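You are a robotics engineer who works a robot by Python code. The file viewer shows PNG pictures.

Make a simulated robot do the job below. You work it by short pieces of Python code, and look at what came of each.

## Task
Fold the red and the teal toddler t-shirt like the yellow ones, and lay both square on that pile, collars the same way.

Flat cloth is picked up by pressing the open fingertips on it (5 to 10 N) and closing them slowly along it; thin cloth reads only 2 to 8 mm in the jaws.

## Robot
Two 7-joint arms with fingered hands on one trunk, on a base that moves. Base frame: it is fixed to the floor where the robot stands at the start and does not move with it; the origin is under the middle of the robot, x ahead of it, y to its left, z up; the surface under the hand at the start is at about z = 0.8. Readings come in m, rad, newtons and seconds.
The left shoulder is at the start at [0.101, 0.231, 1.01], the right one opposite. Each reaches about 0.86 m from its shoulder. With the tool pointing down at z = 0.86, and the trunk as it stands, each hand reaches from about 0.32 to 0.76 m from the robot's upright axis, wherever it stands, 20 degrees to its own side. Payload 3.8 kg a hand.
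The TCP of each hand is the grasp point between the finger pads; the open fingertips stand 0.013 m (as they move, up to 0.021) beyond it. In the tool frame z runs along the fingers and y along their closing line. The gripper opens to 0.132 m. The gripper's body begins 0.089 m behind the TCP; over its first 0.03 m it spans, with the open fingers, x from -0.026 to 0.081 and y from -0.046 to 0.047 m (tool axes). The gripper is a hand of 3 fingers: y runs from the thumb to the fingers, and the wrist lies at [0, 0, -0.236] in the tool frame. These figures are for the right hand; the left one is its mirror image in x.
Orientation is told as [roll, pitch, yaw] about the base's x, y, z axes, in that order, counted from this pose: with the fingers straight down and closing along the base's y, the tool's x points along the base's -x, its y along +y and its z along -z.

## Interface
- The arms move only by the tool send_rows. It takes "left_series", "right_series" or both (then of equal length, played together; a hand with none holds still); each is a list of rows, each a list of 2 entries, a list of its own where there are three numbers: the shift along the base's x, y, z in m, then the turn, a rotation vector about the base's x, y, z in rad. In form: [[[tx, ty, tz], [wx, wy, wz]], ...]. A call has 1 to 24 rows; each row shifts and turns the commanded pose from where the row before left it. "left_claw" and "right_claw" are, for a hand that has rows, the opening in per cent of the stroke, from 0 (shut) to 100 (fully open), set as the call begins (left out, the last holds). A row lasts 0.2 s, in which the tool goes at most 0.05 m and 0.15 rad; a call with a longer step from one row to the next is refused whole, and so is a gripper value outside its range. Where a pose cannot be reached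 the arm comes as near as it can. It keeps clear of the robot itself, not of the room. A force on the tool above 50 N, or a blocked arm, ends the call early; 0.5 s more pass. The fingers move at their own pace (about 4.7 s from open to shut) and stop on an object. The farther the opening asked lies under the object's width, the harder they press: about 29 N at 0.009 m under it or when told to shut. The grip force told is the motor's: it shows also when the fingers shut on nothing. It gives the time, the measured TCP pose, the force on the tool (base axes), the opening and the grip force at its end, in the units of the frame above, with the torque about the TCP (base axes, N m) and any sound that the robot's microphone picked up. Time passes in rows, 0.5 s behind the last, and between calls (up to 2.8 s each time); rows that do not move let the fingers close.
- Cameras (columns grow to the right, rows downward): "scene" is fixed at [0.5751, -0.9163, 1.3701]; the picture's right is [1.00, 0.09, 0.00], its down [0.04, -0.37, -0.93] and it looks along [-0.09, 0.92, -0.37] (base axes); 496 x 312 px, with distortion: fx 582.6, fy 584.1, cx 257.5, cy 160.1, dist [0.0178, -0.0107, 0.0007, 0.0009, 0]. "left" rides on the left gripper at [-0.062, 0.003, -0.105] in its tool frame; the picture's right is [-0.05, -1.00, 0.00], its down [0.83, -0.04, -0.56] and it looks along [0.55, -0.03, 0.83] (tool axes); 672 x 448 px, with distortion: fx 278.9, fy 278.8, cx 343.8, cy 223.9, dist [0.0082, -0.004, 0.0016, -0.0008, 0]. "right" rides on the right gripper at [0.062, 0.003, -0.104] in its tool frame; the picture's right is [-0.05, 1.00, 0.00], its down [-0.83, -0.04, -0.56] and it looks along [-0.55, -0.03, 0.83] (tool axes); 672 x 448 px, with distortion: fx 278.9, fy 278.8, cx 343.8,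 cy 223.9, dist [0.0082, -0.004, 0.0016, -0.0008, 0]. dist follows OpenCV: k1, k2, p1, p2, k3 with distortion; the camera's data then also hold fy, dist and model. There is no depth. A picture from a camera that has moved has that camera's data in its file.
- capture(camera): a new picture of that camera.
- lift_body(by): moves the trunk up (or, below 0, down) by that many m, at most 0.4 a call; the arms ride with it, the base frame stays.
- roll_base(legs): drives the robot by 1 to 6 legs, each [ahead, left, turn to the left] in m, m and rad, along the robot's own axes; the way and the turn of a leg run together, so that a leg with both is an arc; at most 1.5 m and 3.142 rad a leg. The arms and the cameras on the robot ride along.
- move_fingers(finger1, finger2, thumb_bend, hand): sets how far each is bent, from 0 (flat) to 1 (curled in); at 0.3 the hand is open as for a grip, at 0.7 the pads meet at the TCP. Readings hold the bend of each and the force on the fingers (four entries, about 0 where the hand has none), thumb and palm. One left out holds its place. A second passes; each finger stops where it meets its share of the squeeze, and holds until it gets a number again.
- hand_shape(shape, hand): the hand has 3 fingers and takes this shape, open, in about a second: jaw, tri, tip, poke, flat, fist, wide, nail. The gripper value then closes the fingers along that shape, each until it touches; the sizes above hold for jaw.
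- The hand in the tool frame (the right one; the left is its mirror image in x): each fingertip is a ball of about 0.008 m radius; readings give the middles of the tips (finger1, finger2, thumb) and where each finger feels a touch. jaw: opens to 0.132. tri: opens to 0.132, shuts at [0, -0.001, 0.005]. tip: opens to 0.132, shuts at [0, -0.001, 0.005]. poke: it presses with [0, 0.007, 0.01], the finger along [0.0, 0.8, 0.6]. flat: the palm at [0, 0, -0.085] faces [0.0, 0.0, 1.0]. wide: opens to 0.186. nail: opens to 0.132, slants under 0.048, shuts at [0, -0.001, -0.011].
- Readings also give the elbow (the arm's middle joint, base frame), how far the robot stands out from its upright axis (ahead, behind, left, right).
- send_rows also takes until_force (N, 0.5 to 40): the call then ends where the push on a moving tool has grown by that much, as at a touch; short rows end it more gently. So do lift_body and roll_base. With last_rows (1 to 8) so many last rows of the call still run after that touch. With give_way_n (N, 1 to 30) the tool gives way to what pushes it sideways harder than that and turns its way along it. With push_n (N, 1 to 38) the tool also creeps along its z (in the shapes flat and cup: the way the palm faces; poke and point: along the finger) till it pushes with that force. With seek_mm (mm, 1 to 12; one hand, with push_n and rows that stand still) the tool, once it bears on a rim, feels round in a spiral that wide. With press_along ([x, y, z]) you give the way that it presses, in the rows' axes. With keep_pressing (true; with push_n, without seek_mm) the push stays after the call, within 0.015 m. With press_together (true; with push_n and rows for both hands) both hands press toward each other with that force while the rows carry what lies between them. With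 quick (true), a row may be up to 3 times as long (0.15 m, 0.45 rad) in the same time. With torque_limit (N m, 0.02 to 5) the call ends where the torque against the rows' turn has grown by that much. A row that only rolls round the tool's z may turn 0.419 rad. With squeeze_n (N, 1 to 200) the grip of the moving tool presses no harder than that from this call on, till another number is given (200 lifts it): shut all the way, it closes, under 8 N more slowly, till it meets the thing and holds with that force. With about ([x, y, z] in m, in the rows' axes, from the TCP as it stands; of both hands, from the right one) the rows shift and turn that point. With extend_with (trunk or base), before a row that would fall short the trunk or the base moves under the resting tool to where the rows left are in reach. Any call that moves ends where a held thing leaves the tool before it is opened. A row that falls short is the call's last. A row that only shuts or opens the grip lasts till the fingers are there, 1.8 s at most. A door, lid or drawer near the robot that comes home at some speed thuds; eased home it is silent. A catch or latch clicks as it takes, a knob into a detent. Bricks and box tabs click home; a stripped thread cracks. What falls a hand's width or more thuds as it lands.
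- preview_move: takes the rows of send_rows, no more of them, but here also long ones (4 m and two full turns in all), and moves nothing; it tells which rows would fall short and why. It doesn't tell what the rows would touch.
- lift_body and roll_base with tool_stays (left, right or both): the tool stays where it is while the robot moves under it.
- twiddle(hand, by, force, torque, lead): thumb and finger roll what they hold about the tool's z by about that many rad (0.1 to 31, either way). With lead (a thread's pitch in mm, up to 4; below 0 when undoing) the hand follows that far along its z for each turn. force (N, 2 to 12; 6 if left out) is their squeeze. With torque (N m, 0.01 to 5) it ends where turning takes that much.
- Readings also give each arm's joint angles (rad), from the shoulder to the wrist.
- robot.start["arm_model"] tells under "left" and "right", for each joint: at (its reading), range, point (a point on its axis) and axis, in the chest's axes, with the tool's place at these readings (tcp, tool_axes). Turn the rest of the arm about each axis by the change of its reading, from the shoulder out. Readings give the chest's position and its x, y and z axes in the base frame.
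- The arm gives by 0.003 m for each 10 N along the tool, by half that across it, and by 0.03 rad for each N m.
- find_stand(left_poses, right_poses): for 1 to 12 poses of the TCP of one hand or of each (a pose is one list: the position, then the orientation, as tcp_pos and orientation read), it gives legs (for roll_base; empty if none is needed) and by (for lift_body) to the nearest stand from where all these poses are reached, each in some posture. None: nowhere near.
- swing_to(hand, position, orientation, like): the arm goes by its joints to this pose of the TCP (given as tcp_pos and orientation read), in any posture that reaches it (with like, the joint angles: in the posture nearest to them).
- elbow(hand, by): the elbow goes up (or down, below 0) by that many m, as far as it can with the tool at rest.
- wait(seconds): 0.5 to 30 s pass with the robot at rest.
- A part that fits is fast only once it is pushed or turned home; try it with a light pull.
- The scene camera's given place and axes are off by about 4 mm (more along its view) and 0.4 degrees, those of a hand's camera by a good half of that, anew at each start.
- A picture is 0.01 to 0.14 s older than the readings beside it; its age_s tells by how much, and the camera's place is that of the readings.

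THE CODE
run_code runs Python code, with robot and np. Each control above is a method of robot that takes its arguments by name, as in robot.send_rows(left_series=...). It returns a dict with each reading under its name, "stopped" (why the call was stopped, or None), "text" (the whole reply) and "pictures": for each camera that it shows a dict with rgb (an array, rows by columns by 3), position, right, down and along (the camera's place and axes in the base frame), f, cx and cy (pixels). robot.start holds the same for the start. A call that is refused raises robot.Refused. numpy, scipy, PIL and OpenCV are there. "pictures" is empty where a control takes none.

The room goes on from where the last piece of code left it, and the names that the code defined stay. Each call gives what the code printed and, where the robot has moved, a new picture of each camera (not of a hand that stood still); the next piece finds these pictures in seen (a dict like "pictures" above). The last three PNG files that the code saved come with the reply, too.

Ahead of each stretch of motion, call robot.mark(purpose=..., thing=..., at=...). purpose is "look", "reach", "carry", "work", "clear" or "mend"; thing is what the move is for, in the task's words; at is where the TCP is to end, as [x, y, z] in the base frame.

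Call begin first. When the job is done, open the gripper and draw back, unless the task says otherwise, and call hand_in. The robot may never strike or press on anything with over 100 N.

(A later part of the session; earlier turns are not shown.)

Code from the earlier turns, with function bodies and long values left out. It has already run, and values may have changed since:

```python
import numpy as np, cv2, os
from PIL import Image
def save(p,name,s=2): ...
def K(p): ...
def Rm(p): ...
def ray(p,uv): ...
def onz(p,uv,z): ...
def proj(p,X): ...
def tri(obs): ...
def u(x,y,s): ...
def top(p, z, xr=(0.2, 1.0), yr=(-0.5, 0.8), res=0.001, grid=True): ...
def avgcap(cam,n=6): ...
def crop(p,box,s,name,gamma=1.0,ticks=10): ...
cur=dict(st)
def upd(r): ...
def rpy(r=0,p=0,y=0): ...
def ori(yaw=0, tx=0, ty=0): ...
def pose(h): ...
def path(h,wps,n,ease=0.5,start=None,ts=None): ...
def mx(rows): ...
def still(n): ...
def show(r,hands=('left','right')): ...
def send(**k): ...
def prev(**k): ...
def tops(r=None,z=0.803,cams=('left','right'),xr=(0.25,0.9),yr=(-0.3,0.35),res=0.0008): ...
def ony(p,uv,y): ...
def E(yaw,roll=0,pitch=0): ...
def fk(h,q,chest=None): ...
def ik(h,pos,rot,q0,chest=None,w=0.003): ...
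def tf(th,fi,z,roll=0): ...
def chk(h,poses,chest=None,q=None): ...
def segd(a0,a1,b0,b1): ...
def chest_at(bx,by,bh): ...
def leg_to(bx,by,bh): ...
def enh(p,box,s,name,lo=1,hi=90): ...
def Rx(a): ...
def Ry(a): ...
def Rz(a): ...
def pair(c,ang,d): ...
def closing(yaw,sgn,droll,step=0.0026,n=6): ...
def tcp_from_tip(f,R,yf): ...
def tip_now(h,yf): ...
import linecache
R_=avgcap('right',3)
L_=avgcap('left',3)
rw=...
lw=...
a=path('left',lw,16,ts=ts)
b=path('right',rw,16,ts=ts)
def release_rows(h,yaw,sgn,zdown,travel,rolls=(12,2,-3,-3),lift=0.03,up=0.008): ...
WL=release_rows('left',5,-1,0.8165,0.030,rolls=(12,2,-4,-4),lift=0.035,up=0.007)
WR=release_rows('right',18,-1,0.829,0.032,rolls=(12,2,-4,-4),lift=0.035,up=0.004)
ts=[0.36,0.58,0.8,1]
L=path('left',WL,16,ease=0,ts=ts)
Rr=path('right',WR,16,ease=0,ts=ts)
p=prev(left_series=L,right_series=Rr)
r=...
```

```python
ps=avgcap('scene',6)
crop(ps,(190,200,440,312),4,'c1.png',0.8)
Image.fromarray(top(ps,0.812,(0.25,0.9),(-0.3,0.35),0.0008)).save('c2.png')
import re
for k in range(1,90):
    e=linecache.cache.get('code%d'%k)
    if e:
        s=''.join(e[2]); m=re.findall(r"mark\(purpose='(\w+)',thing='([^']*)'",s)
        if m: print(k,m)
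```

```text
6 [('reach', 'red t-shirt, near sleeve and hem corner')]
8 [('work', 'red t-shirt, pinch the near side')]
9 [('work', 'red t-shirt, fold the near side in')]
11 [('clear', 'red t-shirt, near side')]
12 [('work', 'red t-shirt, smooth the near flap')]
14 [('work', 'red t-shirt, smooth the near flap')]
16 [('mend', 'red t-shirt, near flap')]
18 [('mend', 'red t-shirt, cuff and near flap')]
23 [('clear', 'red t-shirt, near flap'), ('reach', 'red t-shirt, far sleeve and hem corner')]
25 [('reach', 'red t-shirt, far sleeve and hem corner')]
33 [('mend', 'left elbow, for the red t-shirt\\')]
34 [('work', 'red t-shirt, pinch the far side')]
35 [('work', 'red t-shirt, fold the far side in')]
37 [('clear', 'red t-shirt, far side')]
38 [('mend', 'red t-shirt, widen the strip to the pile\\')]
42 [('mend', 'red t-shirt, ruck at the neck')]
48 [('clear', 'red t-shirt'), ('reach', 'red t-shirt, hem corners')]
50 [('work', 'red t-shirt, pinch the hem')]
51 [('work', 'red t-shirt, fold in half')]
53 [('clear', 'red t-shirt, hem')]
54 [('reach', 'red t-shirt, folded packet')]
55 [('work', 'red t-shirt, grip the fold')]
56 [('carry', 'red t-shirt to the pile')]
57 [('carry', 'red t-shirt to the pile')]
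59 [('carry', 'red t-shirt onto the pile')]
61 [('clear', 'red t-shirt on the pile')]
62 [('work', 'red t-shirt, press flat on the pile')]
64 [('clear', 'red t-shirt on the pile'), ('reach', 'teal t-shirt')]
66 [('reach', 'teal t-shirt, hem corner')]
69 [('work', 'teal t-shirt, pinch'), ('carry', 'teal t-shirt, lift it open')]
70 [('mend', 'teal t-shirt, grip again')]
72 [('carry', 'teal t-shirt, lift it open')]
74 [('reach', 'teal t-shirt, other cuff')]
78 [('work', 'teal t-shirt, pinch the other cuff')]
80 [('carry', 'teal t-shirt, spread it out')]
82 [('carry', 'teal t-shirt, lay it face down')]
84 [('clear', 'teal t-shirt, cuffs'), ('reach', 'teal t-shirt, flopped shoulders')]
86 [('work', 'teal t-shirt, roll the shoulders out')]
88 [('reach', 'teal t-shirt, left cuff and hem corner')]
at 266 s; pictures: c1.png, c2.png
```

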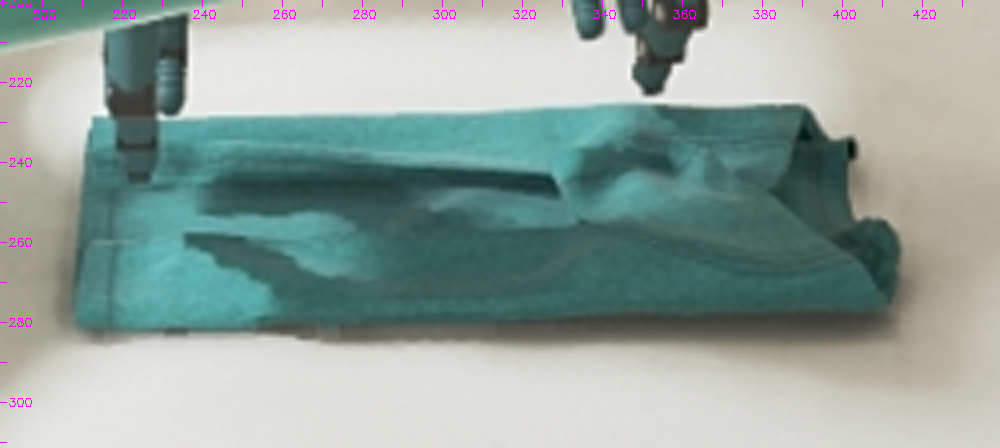

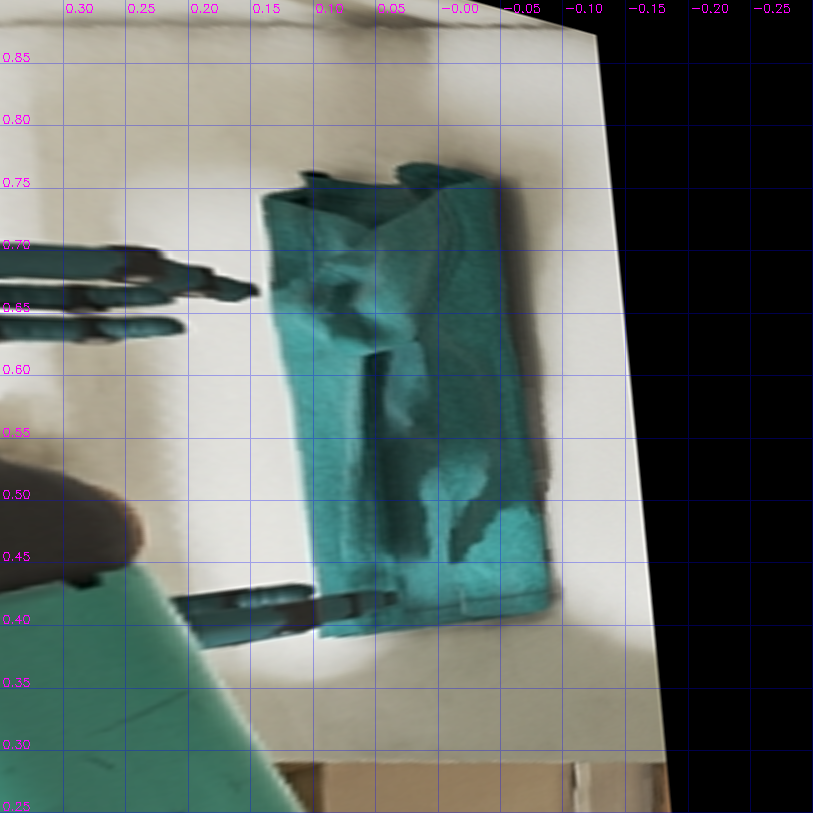

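```python
ts=[0.33,0.68,1]
lw=[([0.413,0.042,0.868],E(35,0)),([0.402,0.066,0.866],E(68,0)),([0.398,0.067,0.852],E(96,-2))]
rw=[([0.615,0.01,0.893],E(42,0)),([0.51,-0.06,0.885],E(72,0)),([0.419,-0.05,0.854],E(96,-2))]
chk('left',lw+[([0.335,0.06,0.83],E(96,-5)),([0.52,0.075,0.95],E(96,5)),([0.69,0.095,0.84],E(96,12))])
chk('right',rw+[([0.355,-0.056,0.83],E(96,-5)),([0.54,-0.04,0.95],E(96,5)),([0.705,-0.02,0.84],E(96,12))])
a=path('left',lw,16,ts=ts);b=path('right',rw,16,ts=ts)
print(mx(a),mx(b));p=prev(left_series=a,right_series=b)
if 'every row' in p['text'] and max(mx(a)[1],mx(b)[1])<0.15:
    robot.mark(purpose='reach',thing='teal t-shirt, hem corners',at=[0.398,0.067,0.816])
    r=send(left_series=a,right_series=b)
    tops(z=0.807)
```

```text
left [0.413 0.042 0.868] q [ 2.48  0.88 -1.41  2.18 -1.18  1.44  0.78] err 0.0000 sw 0.340 elbow [0.43 0.34 1.13]
left [0.402 0.066 0.866] q [ 2.54  0.96 -1.48  2.26 -1.15  1.38  1.33] err 0.0000 sw 0.318 elbow [0.42 0.36 1.15]
left [0.398 0.067 0.852] q [ 2.59  0.95 -1.56  2.32 -1.2   1.3   1.86] err 0.0000 sw 0.304 elbow [0.41 0.36 1.16]
left [0.335 0.06  0.83 ] q [ 2.45  0.81 -1.36  2.5  -1.32  1.4   2.24] err 0.0017 sw 0.252 elbow [0.44 0.32 1.12]
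left [0.52  0.075 0.95 ] q [ 2.42  0.9  -1.25  1.69 -1.11  1.77  1.42] err 0.0001 sw 0.456 elbow [0.44 0.35 1.12]
left [0.69  0.095 0.84 ] q [ 2.27  0.51 -1.42  0.68 -1.28  1.8   0.71] err 0.0002 sw 0.604 elbow [0.48 0.24 1.05]
right [0.615 0.01  0.893] q [ 2.31  0.8  -1.3   1.47  1.8  -1.71 -1.02] err 0.0000 sw 0.500 elbow [ 0.5  -0.26  1.08]
right [ 0.51  -0.06   0.885] q [ 2.23  1.09 -1.19  2.03  1.88 -1.68 -1.27] err 0.0000 sw 0.378 elbow [ 0.48 -0.35  1.08]
right [ 0.419 -0.05   0.854] q [ 2.21  1.03 -1.16  2.35  1.85 -1.61 -1.33] err 0.0000 sw 0.293 elbow [ 0.49 -0.34  1.07]
right [ 0.355 -0.056  0.83 ] q [ 1.88  0.69 -0.81  2.5   1.77 -2.   -0.96] err 0.0158 sw 0.252 elbow [ 0.51 -0.27  0.95]
right [ 0.54 -0.04  0.95] q [ 2.18  0.9  -0.93  1.71  1.89 -2.   -1.75] err 0.0001 sw 0.453 elbow [ 0.5  -0.3   1.06]
right [ 0.705 -0.02   0.84 ] q [ 2.19  0.53 -1.18  0.69  1.63 -1.89 -2.5 ] err 0.0002 sw 0.604 elbow [ 0.51 -0.19  1.03]
(np.float64(0.0078), np.float64(0.132)) (np.float64(0.0326), np.float64(0.12))
every row is in reach
left fingertips at the last pose, as now bent (base frame): [[0.372, 0.077, 0.846], [0.375, 0.053, 0.846], [0.424, 0.07, 0.848]]
right fingertips at the last pose, as now bent (base frame): [[0.397, -0.065, 0.848], [0.393, -0.041, 0.848], [0.445, -0.048, 0.851]]
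t 269.6 stopped None
left pos [0.3972, 0.0672, 0.8515] ori [-2.0, -0.2, 96.1] F [0.2, 0.3, 0.5] w 0.0331 g 0.0 ff [0.0, 0.0, 0.0, 0.1, 0.0, 0.1]
right pos [0.4186, -0.0507, 0.8535] ori [-1.7, 0.1, 96.0] F [-0.1, -0.3, -0.1] w 0.0335 g 0.0 ff [0.0, 0.0, 0.0, 0.0, 0.0, 0.0]
at 270 s; pictures: scene, right, left, top_left.png, top_right.png
```

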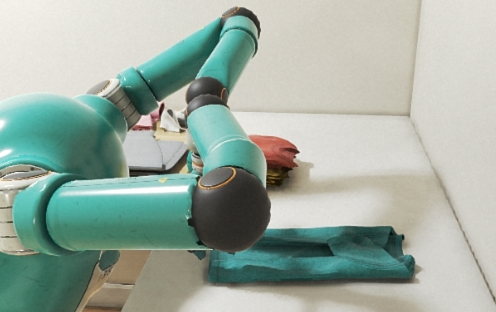

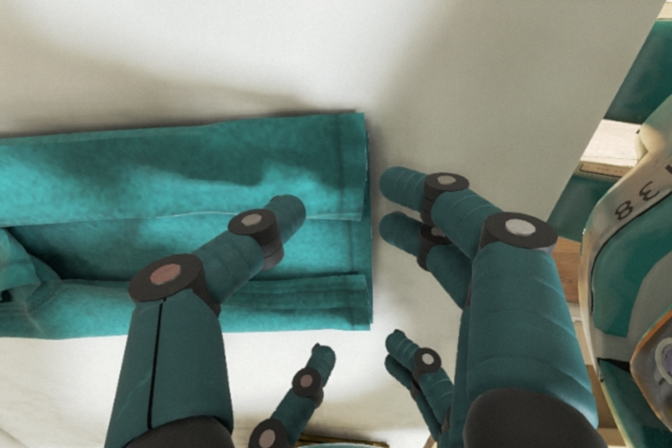

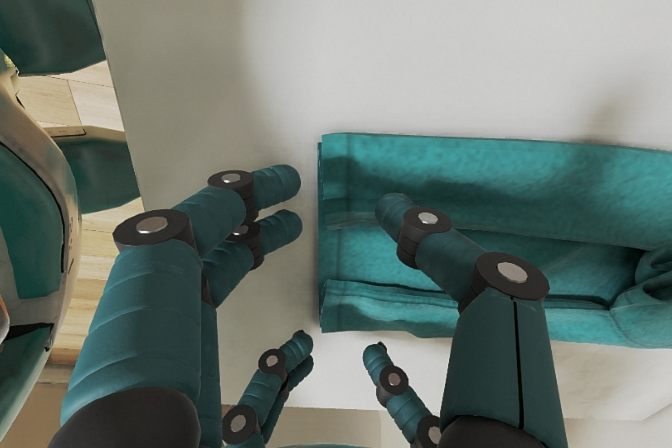

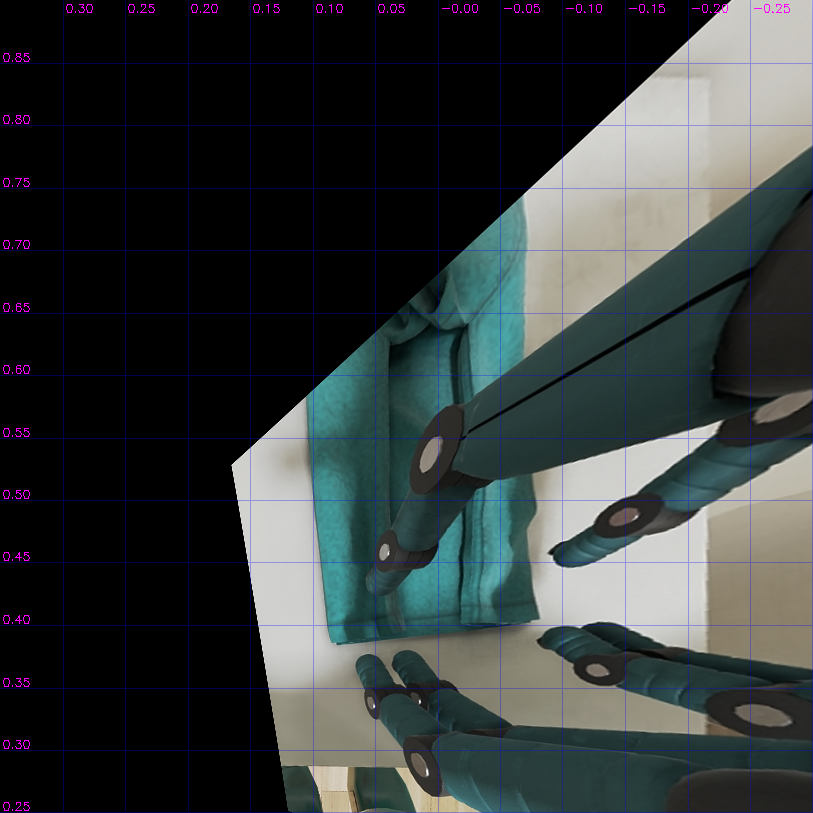

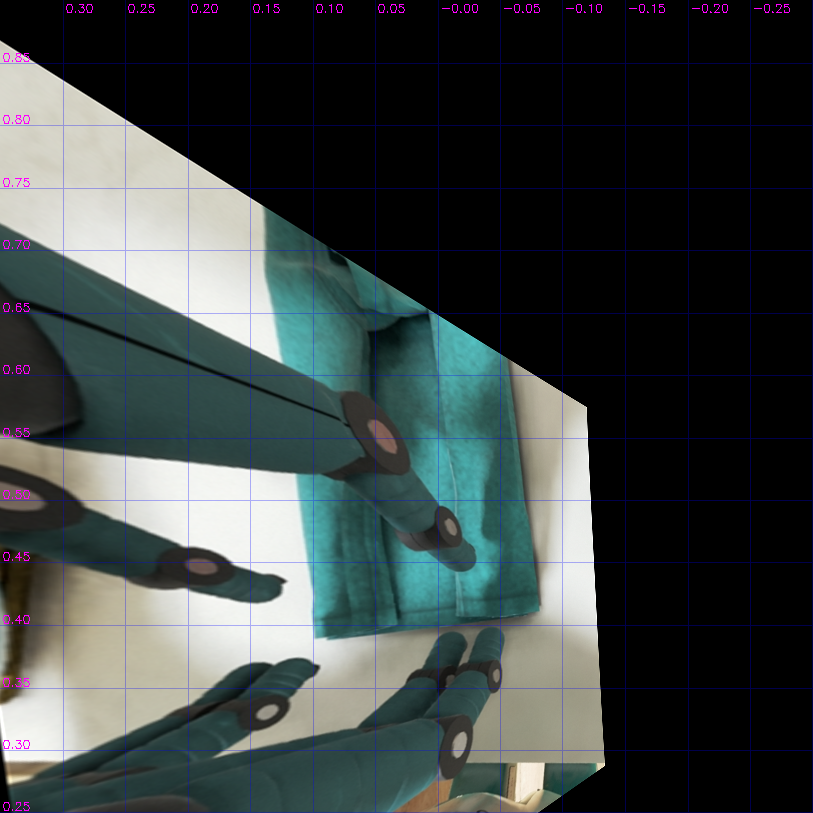

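```python
a=path('left',[([0.3975,0.064,0.821],E(96,-1.2))],4);b=path('right',[([0.415,-0.05,0.823],E(96,-1.2))],4)
r=send(left_series=a,right_series=b)
r=send(left_series=still(6),right_series=still(6),push_n=7)
print(r['left_moment'],r['right_moment'])
```

```text
t 270.7 stopped None
left pos [0.398, 0.0637, 0.821] ori [-1.5, -0.2, 96.1] F [0.2, 0.3, 0.5] w 0.0331 g 0.0 ff [0.1, 0.1, 0.0, 0.0, 0.0, 0.0]
right pos [0.4162, -0.0497, 0.8234] ori [-1.1, 0.2, 96.0] F [0.0, -0.3, -0.1] w 0.0335 g 0.0 ff [0.0, 0.0, 0.1, 0.0, 0.0, 0.0]
t 272.2 stopped None
left pos [0.3986, 0.0639, 0.8146] ori [-1.6, -0.1, 96.1] F [0.8, 1.7, 7.4] w 0.0335 g 0.1 ff [0.0, 0.0, 0.0, 0.0, 0.1, 0.1]
right pos [0.416, -0.0494, 0.8168] ori [-1.6, 0.1, 96.0] F [0.7, -0.7, 7.8] w 0.0342 g 0.1 ff [0.0, 0.0, 0.1, 0.0, 0.0, 0.1]
[-0.09, -0.14, 0.03] [0.07, -0.26, -0.01]
at 272 s; pictures: scene, right, left
```

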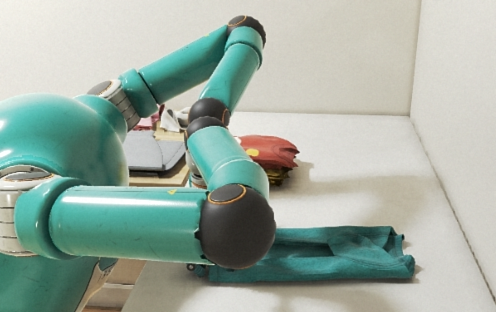

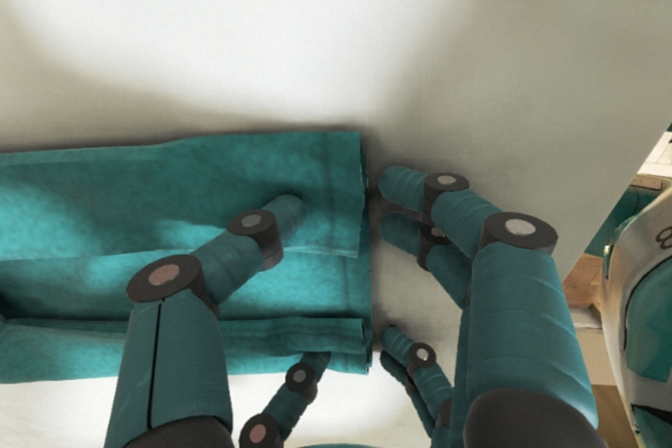

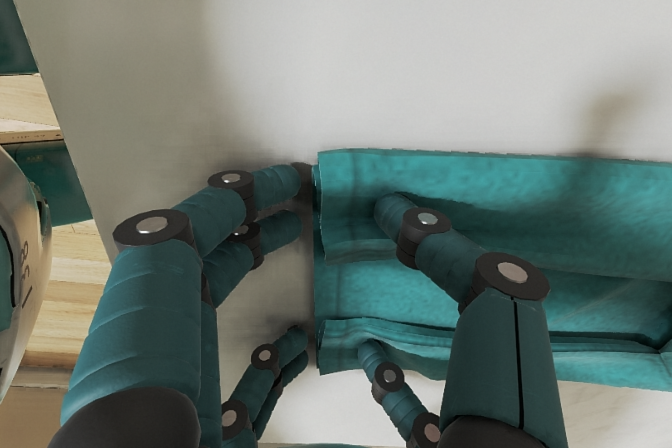

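```python
robot.mark(purpose='work',thing='teal t-shirt, pinch the hem',at=[0.414,0.065,0.815])
r=send(left_series=closing(96,-1,-1.8),right_series=closing(96,-1,-2.0),push_n=8,left_claw=0,right_claw=0,squeeze_n=14)
print(r['left_fingertips'],r['right_fingertips'])
R_=avgcap('right',3);L_=avgcap('left',3)
enh(R_,(260,110,440,390),3,'a.png');enh(L_,(240,110,420,390),3,'b.png')
```

```text
t 274.5 stopped None
left pos [0.4141, 0.0654, 0.815] ori [-3.3, 0.1, 96.0] F [0.2, 0.0, 8.3] w 0.0 g 14.0 ff [0.0, 0.0, 0.0, 0.0, 0.1, 0.0]
right pos [0.4304, -0.0474, 0.8168] ori [-3.5, 0.0, 96.0] F [-1.0, -0.6, 6.7] w 0.0 g 14.3 ff [0.5, 0.0, 0.0, 0.0, 0.1, 0.1]
[[-0.0119, 0.0048, 0.0046], [0.0124, 0.0049, 0.0061], [0.0012, -0.01, 0.0037]] [[0.0124, 0.0038, 0.0063], [-0.0122, 0.0051, 0.0062], [-0.0003, -0.0137, 0.0037]]
at 275 s; pictures: scene, right, left, a.png, b.png
```

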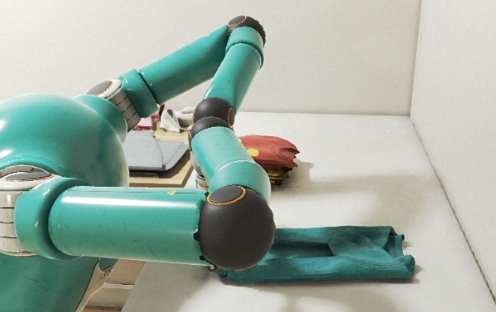

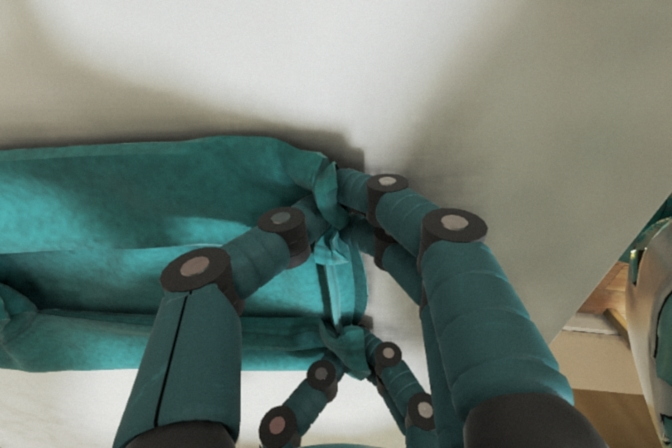

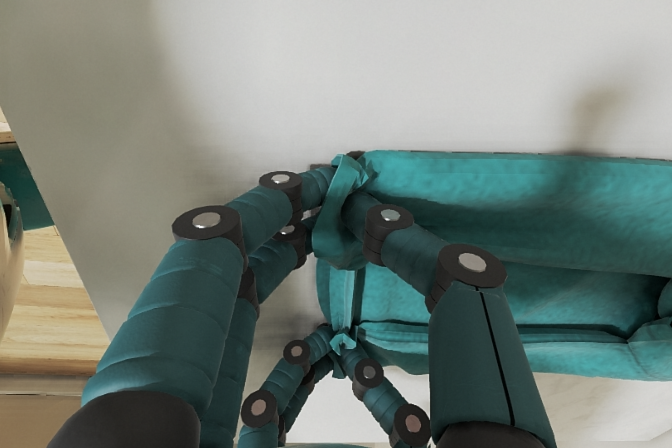

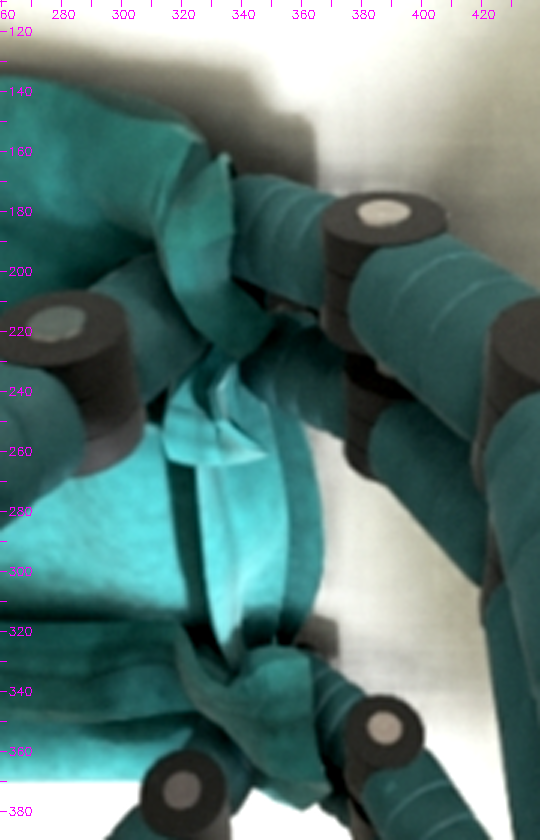

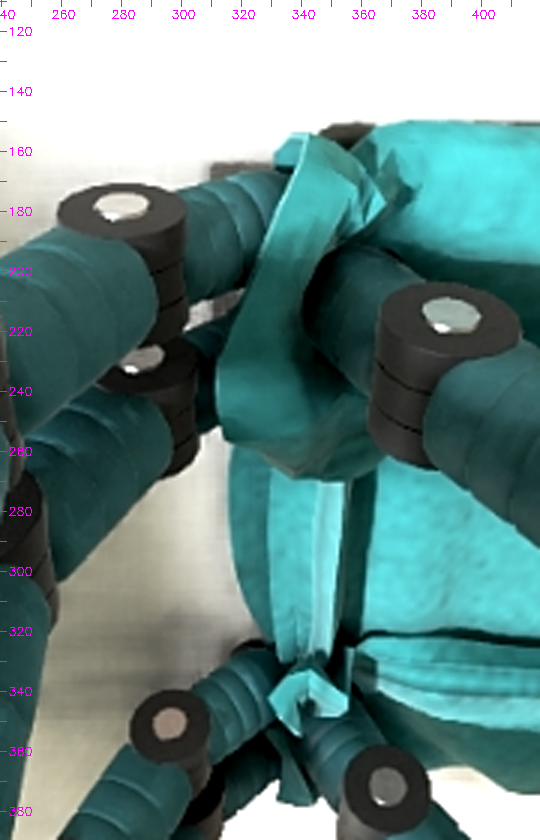

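```python
robot.mark(purpose='work',thing='teal t-shirt, draw the strip straight',at=[0.354,0.06,0.832])
lw=[([0.408,0.0655,0.826],E(96,0)),([0.354,0.061,0.832],E(96,9))]
rw=[([0.4245,-0.0485,0.828],E(96,0)),([0.369,-0.055,0.834],E(96,9))]
chk('left',lw);chk('right',rw)
a=path('left',lw,8,ts=[0.3,1],ease=0.3);b=path('right',rw,8,ts=[0.3,1],ease=0.3)
print(mx(a),mx(b));p=prev(left_series=a,right_series=b)
if 'every row' in p['text']:
    r=send(left_series=a,right_series=b);print(r['left_fingertips'],r['right_fingertips'])
    ps=avgcap('scene',6)
    crop(ps,(190,200,440,312),4,'c1.png',0.8)
    tops(z=0.81)
```

```text
left [0.408 0.066 0.826] q [ 2.52  0.93 -1.6   2.28 -1.25  1.27  1.83] err 0.0000 sw 0.314 elbow [0.42 0.35 1.14]
left [0.354 0.061 0.832] q [ 2.51  0.93 -1.55  2.33 -1.09  1.25  1.85] err 0.0000 sw 0.301 elbow [0.43 0.35 1.14]
right [ 0.424 -0.048  0.828] q [ 2.16  1.02 -1.21  2.33  1.8  -1.58 -1.36] err 0.0000 sw 0.299 elbow [ 0.49 -0.34  1.06]
right [ 0.369 -0.055  0.834] q [ 2.16  1.01 -1.18  2.39  1.97 -1.54 -1.3 ] err 0.0000 sw 0.284 elbow [ 0.49 -0.34  1.06]
(np.float64(0.0122), np.float64(0.033)) (np.float64(0.0126), np.float64(0.033))
every row is in reach
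left fingertips at the last pose, as now bent (base frame): [[0.347, 0.073, 0.825], [0.349, 0.049, 0.824], [0.362, 0.062, 0.824]]
right fingertips at the last pose, as now bent (base frame): [[0.368, -0.068, 0.826], [0.363, -0.045, 0.826], [0.381, -0.055, 0.826]]
t 276.8 stopped None
left pos [0.3536, 0.0607, 0.8292] ori [9.4, 0.1, 96.0] F [0.6, -0.2, 0.4] w 0.0 g 14.3 ff [0.0, 0.1, 0.0, 0.0, 0.1, 0.1]
right pos [0.3697, -0.0567, 0.8313] ori [9.3, 0.2, 96.1] F [-0.3, 1.6, -0.9] w 0.0 g 14.4 ff [0.0, 0.1, 0.0, 0.0, 0.1, 0.1]
[[-0.0119, 0.0048, 0.0046], [0.0124, 0.0049, 0.0061], [-0.0001, -0.0089, 0.0039]] [[0.0108, 0.002, 0.0049], [-0.0123, 0.0045, 0.0051], [0.0002, -0.0123, 0.002]]
at 277 s; pictures: scene, right, left, c1.png, top_left.png, top_right.png
```

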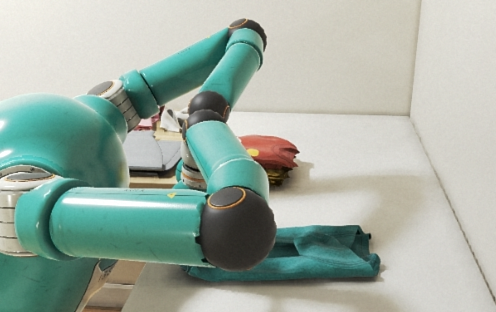

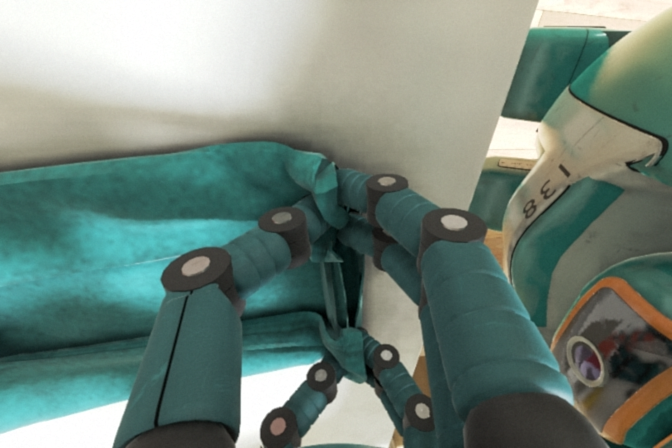

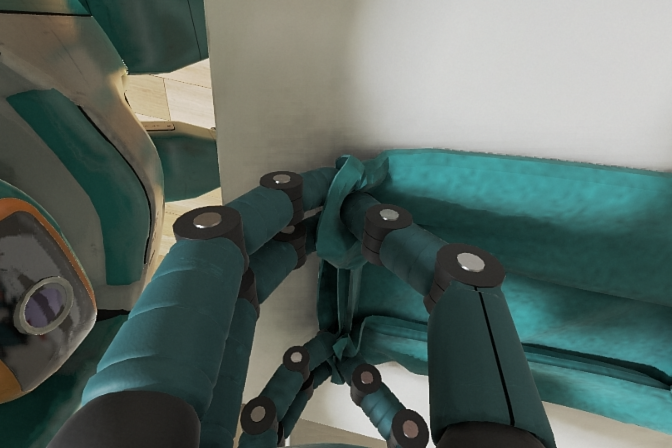

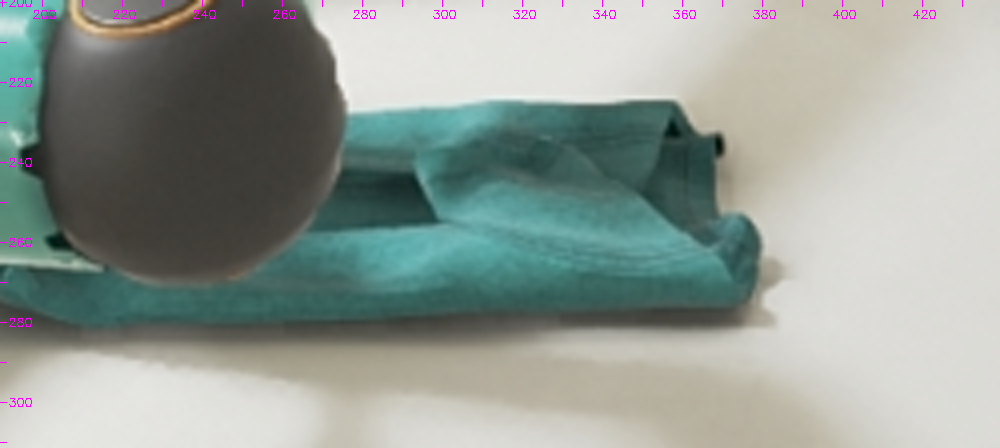

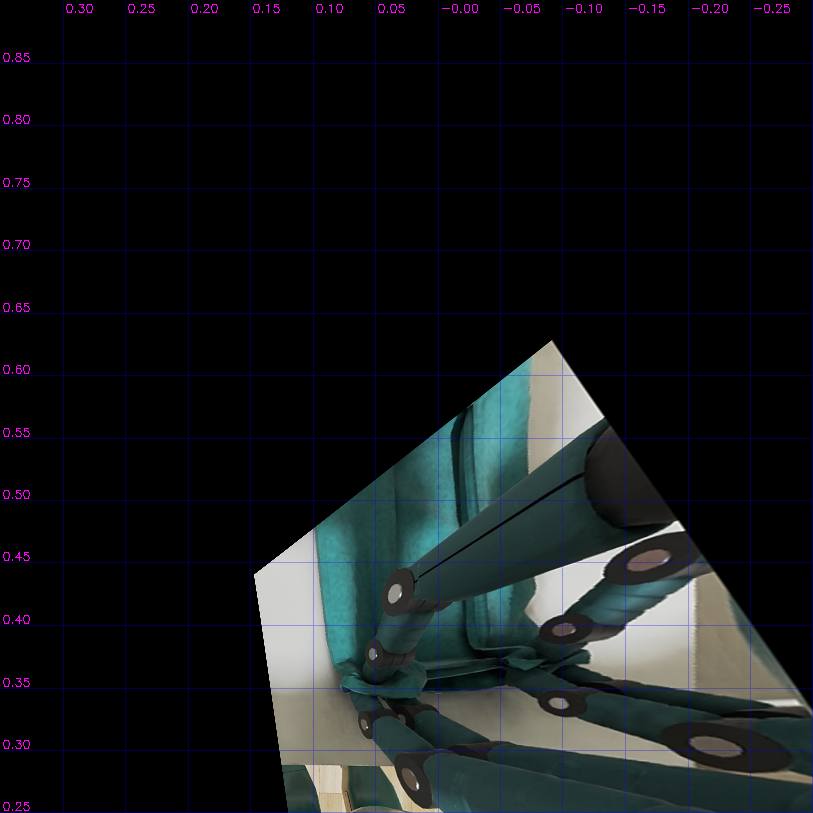

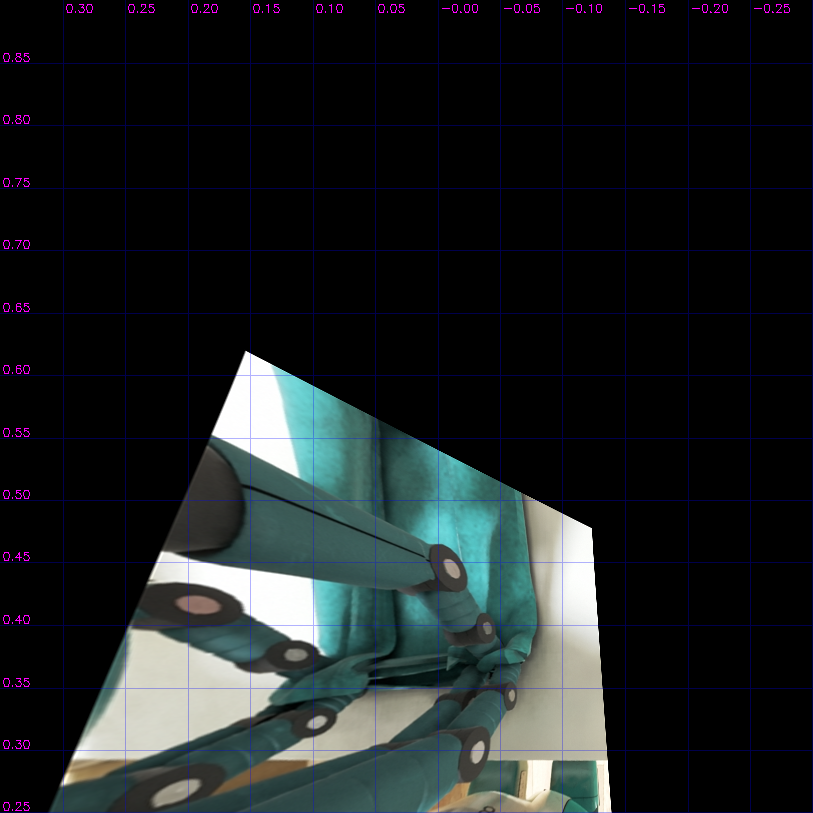

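```python
robot.mark(purpose='work',thing='teal t-shirt, fold in half',at=[0.647,0.089,0.842])
u=np.array([np.cos(np.radians(5.6)),np.sin(np.radians(5.6)),0])
pl=np.array([0.3536,0.061,0]);pr=np.array([0.3697,-0.0565,0])
S_=[(0.05,0.91,10),(0.15,0.948,12),(0.25,0.912,15),(0.293,0.845,18)]
lw=[(pl+s*u+[0,0,z],E(96,ro)) for s,z,ro in S_]; rw=[(pr+s*u+[0,0,z+0.002],E(96,ro)) for s,z,ro in S_]
chk('left',lw);chk('right',rw)
ts=[0.25,0.5,0.75,1]
a=path('left',lw,22,ts=ts);b=path('right',rw,22,ts=ts)
print(mx(a),mx(b));p=prev(left_series=a,right_series=b)
if 'every row' in p['text']:
    r=send(left_series=a,right_series=b);print(r['left_fingertips'],r['right_fingertips'])
    ps=avgcap('scene',6)
    crop(ps,(230,180,400,300),6,'c1.png',0.8)
    tops(z=0.815)
```

```text
left [0.403 0.066 0.91 ] q [ 2.56  0.99 -1.45  2.09 -0.91  1.47  1.64] err 0.0000 sw 0.363 elbow [0.41 0.37 1.15]
left [0.503 0.076 0.948] q [ 2.54  0.92 -1.46  1.66 -0.91  1.68  1.34] err 0.0000 sw 0.462 elbow [0.42 0.35 1.15]
left [0.602 0.085 0.912] q [ 2.44  0.75 -1.52  1.19 -1.    1.78  1.02] err 0.0001 sw 0.547 elbow [0.45 0.3  1.11]
left [0.645 0.09  0.845] q [ 2.32  0.6  -1.57  0.89 -1.05  1.77  0.82] err 0.0000 sw 0.585 elbow [0.47 0.27 1.07]
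right [ 0.419 -0.052  0.912] q [ 2.25  1.04 -1.08  2.13  2.13 -1.73 -1.47] err 0.0000 sw 0.352 elbow [ 0.48 -0.34  1.08]
right [ 0.519 -0.042  0.95 ] q [ 2.29  0.95 -1.11  1.69  2.08 -1.91 -1.78] err 0.0000 sw 0.457 elbow [ 0.49 -0.31  1.09]
right [ 0.619 -0.032  0.914] q [ 2.26  0.78 -1.21  1.2   1.92 -1.95 -2.14] err 0.0001 sw 0.545 elbow [ 0.51 -0.26  1.07]
right [ 0.661 -0.028  0.847] q [ 2.2   0.64 -1.28  0.91  1.84 -1.91 -2.36] err 0.0000 sw 0.583 elbow [ 0.51 -0.22  1.04]
(np.float64(0.0271), np.float64(0.012)) (np.float64(0.0271), np.float64(0.012))
every row is in reach
left fingertips at the last pose, as now bent (base frame): [[0.638, 0.102, 0.842], [0.64, 0.078, 0.841], [0.653, 0.091, 0.839]]
right fingertips at the last pose, as now bent (base frame): [[0.659, -0.039, 0.842], [0.655, -0.016, 0.844], [0.672, -0.026, 0.841]]
t 281.9 stopped None
left pos [0.6455, 0.0904, 0.8448] ori [18.0, -0.2, 95.9] F [0.1, -0.4, 0.5] w 0.0 g 14.1 ff [0.0, 0.0, 0.0, 0.1, 0.1, 0.0]
right pos [0.6609, -0.027, 0.8468] ori [18.0, -0.2, 95.8] F [-0.9, 2.4, -0.8] w 0.0 g 13.6 ff [0.0, 0.1, 0.0, 0.0, 0.1, 0.0]
[[-0.0119, 0.0048, 0.0046], [0.0124, 0.0049, 0.0061], [-0.0001, -0.0089, 0.0039]] [[0.0108, 0.002, 0.0049], [-0.0123, 0.0045, 0.0051], [0.0002, -0.0123, 0.002]]
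at 282 s; pictures: scene, right, left, c1.png, top_left.png, top_right.png
```

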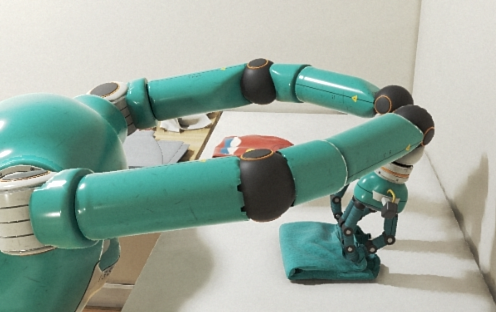

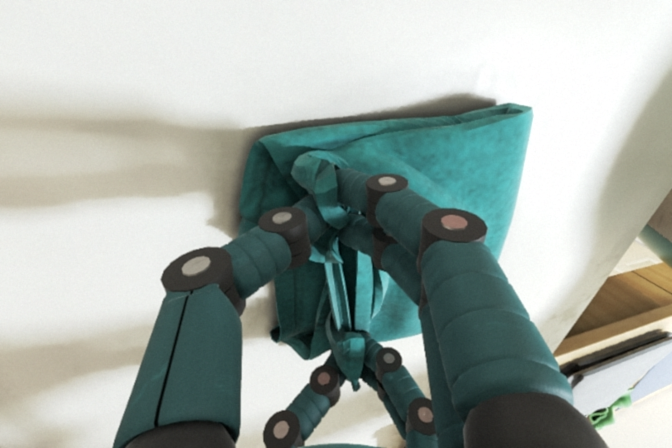

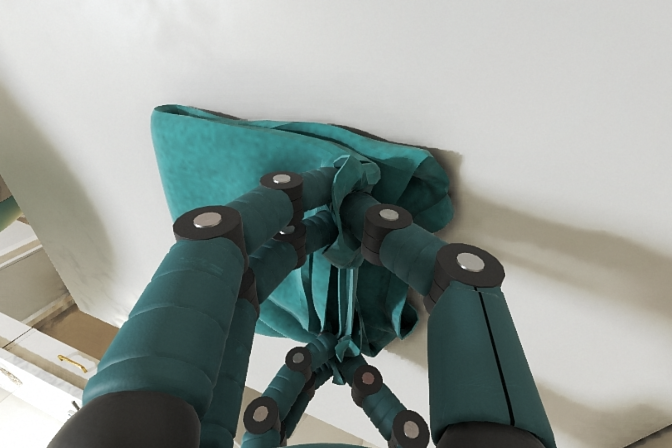

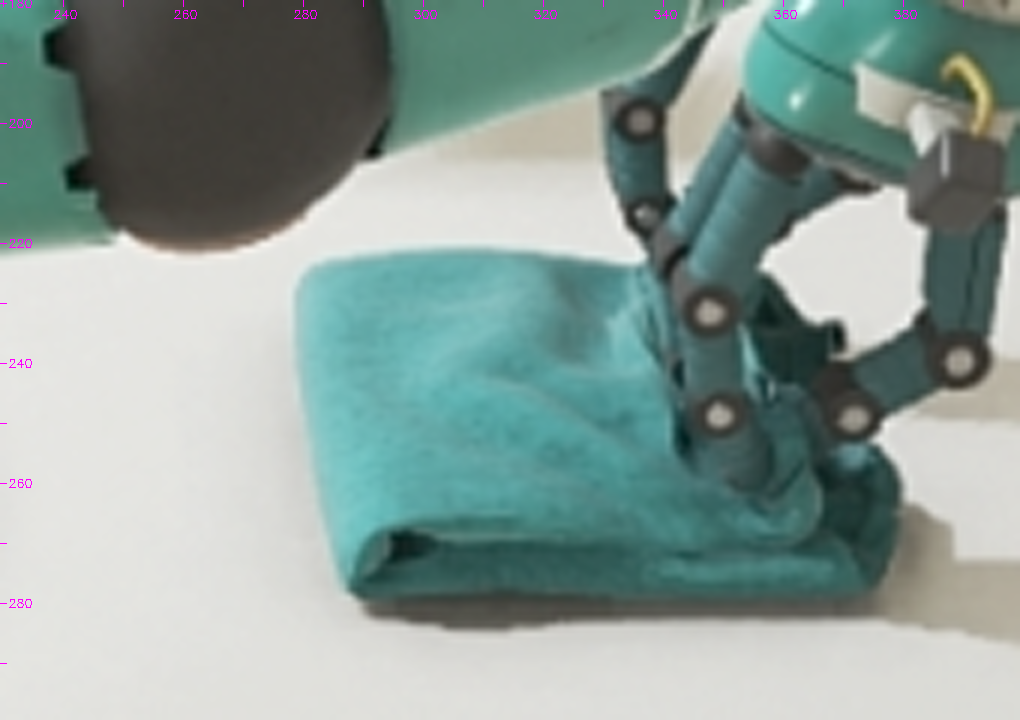

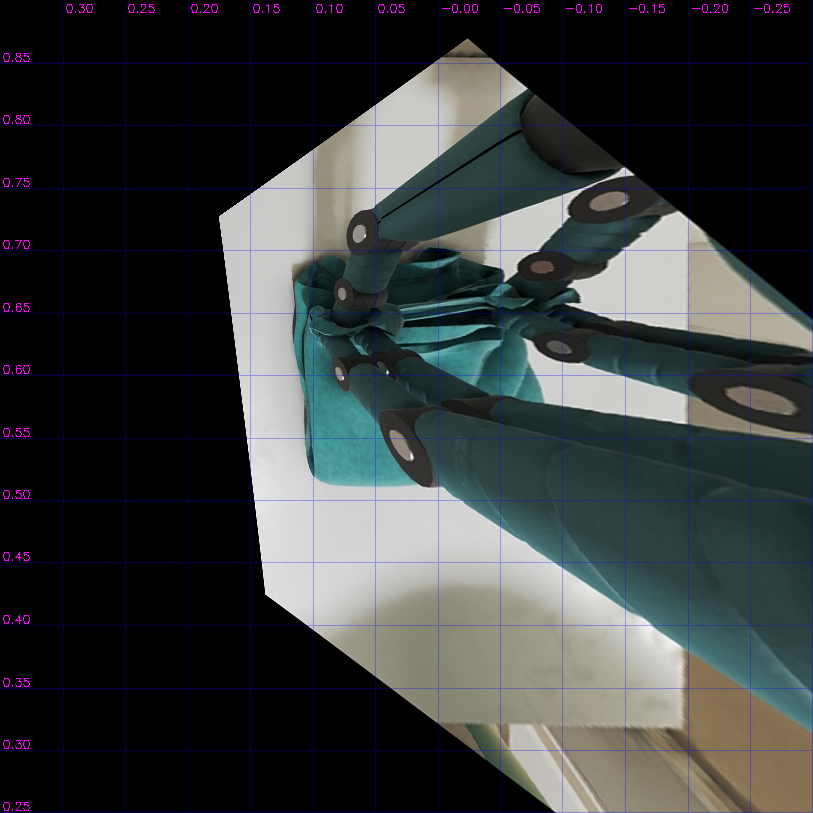

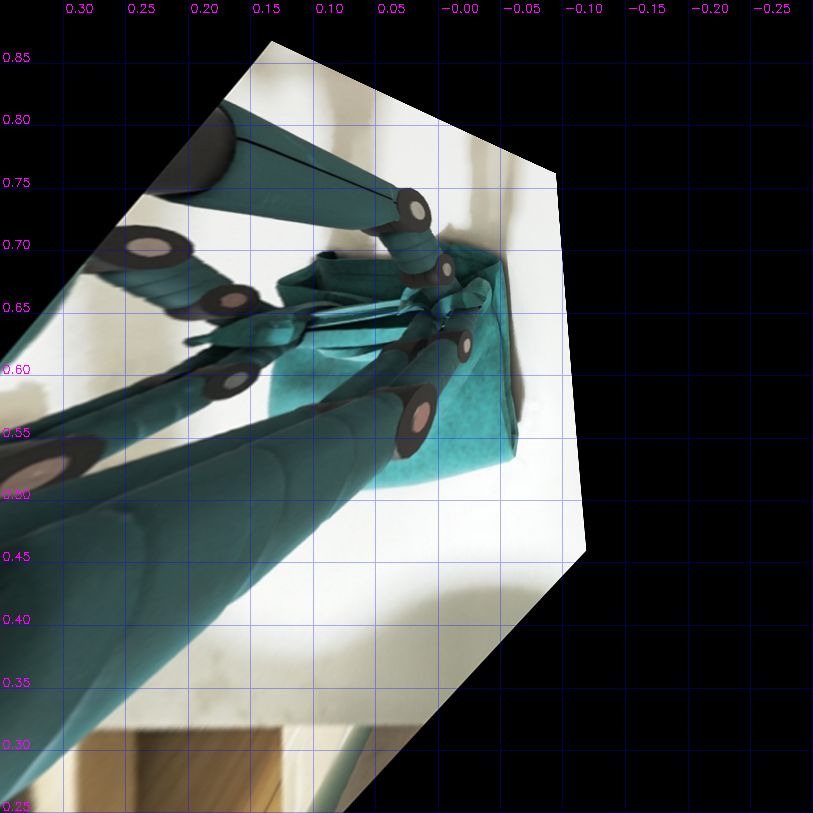

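```python
WL=release_rows('left',96,1,0.824,0.025,rolls=(8,0,-4,-4),lift=0.05,up=0.004)
WR=release_rows('right',96,1,0.826,0.023,rolls=(8,0,-4,-4),lift=0.05,up=0.004)
for w in WL+WR: print(np.round(w[0],4),np.round(w[1].as_euler('xyz',degrees=True),1))
ts=[0.34,0.54,0.75,1]
L=path('left',WL,17,ease=0,ts=ts); Rr=path('right',WR,17,ease=0,ts=ts)
p=prev(left_series=L,right_series=Rr)
if 'every row' in p['text']:
    robot.mark(purpose='clear',thing='teal t-shirt, hem',at=np.round(WL[-1][0],3).tolist())
    r=send(left_series=L,right_series=Rr,left_claw=25,right_claw=25,squeeze_n=200)
    ps=avgcap('scene',6)
    crop(ps,(250,190,420,300),6,'c1.png',0.8)
    tops(z=0.815)
```

```text
[0.6637 0.0923 0.8479] [ 8.  0. 96.]
[0.6762 0.0936 0.8514] [ 0.  0. 96.]
[0.6857 0.0946 0.8307] [-4.  0. 96.]
[0.6877 0.0949 0.8807] [-4.  0. 96.]
[ 0.6791 -0.0251  0.8499] [ 8.  0. 96.]
[ 0.6904 -0.0239  0.8534] [ 0.  0. 96.]
[ 0.6991 -0.0229  0.8327] [-4.  0. 96.]
[ 0.7011 -0.0227  0.8827] [-4.  0. 96.]
every row is in reach
left fingertips at the last pose, as now bent (base frame): [[0.682, 0.106, 0.876], [0.684, 0.082, 0.875], [0.697, 0.096, 0.878]]
right fingertips at the last pose, as now bent (base frame): [[0.701, -0.035, 0.877], [0.697, -0.012, 0.878], [0.714, -0.022, 0.881]]
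t 285.9 stopped None
left pos [0.6878, 0.095, 0.8809] ori [-4.0, -0.1, 96.1] F [0.1, 0.1, 0.2] w 0.0335 g 0.1 ff [0.0, 0.0, 0.0, 0.0, 0.1, 0.0]
right pos [0.7016, -0.023, 0.8833] ori [-4.2, 0.0, 96.1] F [0.1, -0.6, -0.3] w 0.0335 g 0.0 ff [0.0, 0.1, 0.1, 0.0, 0.0, 0.0]
at 286 s; pictures: scene, right, left, c1.png, top_left.png, top_right.png
```

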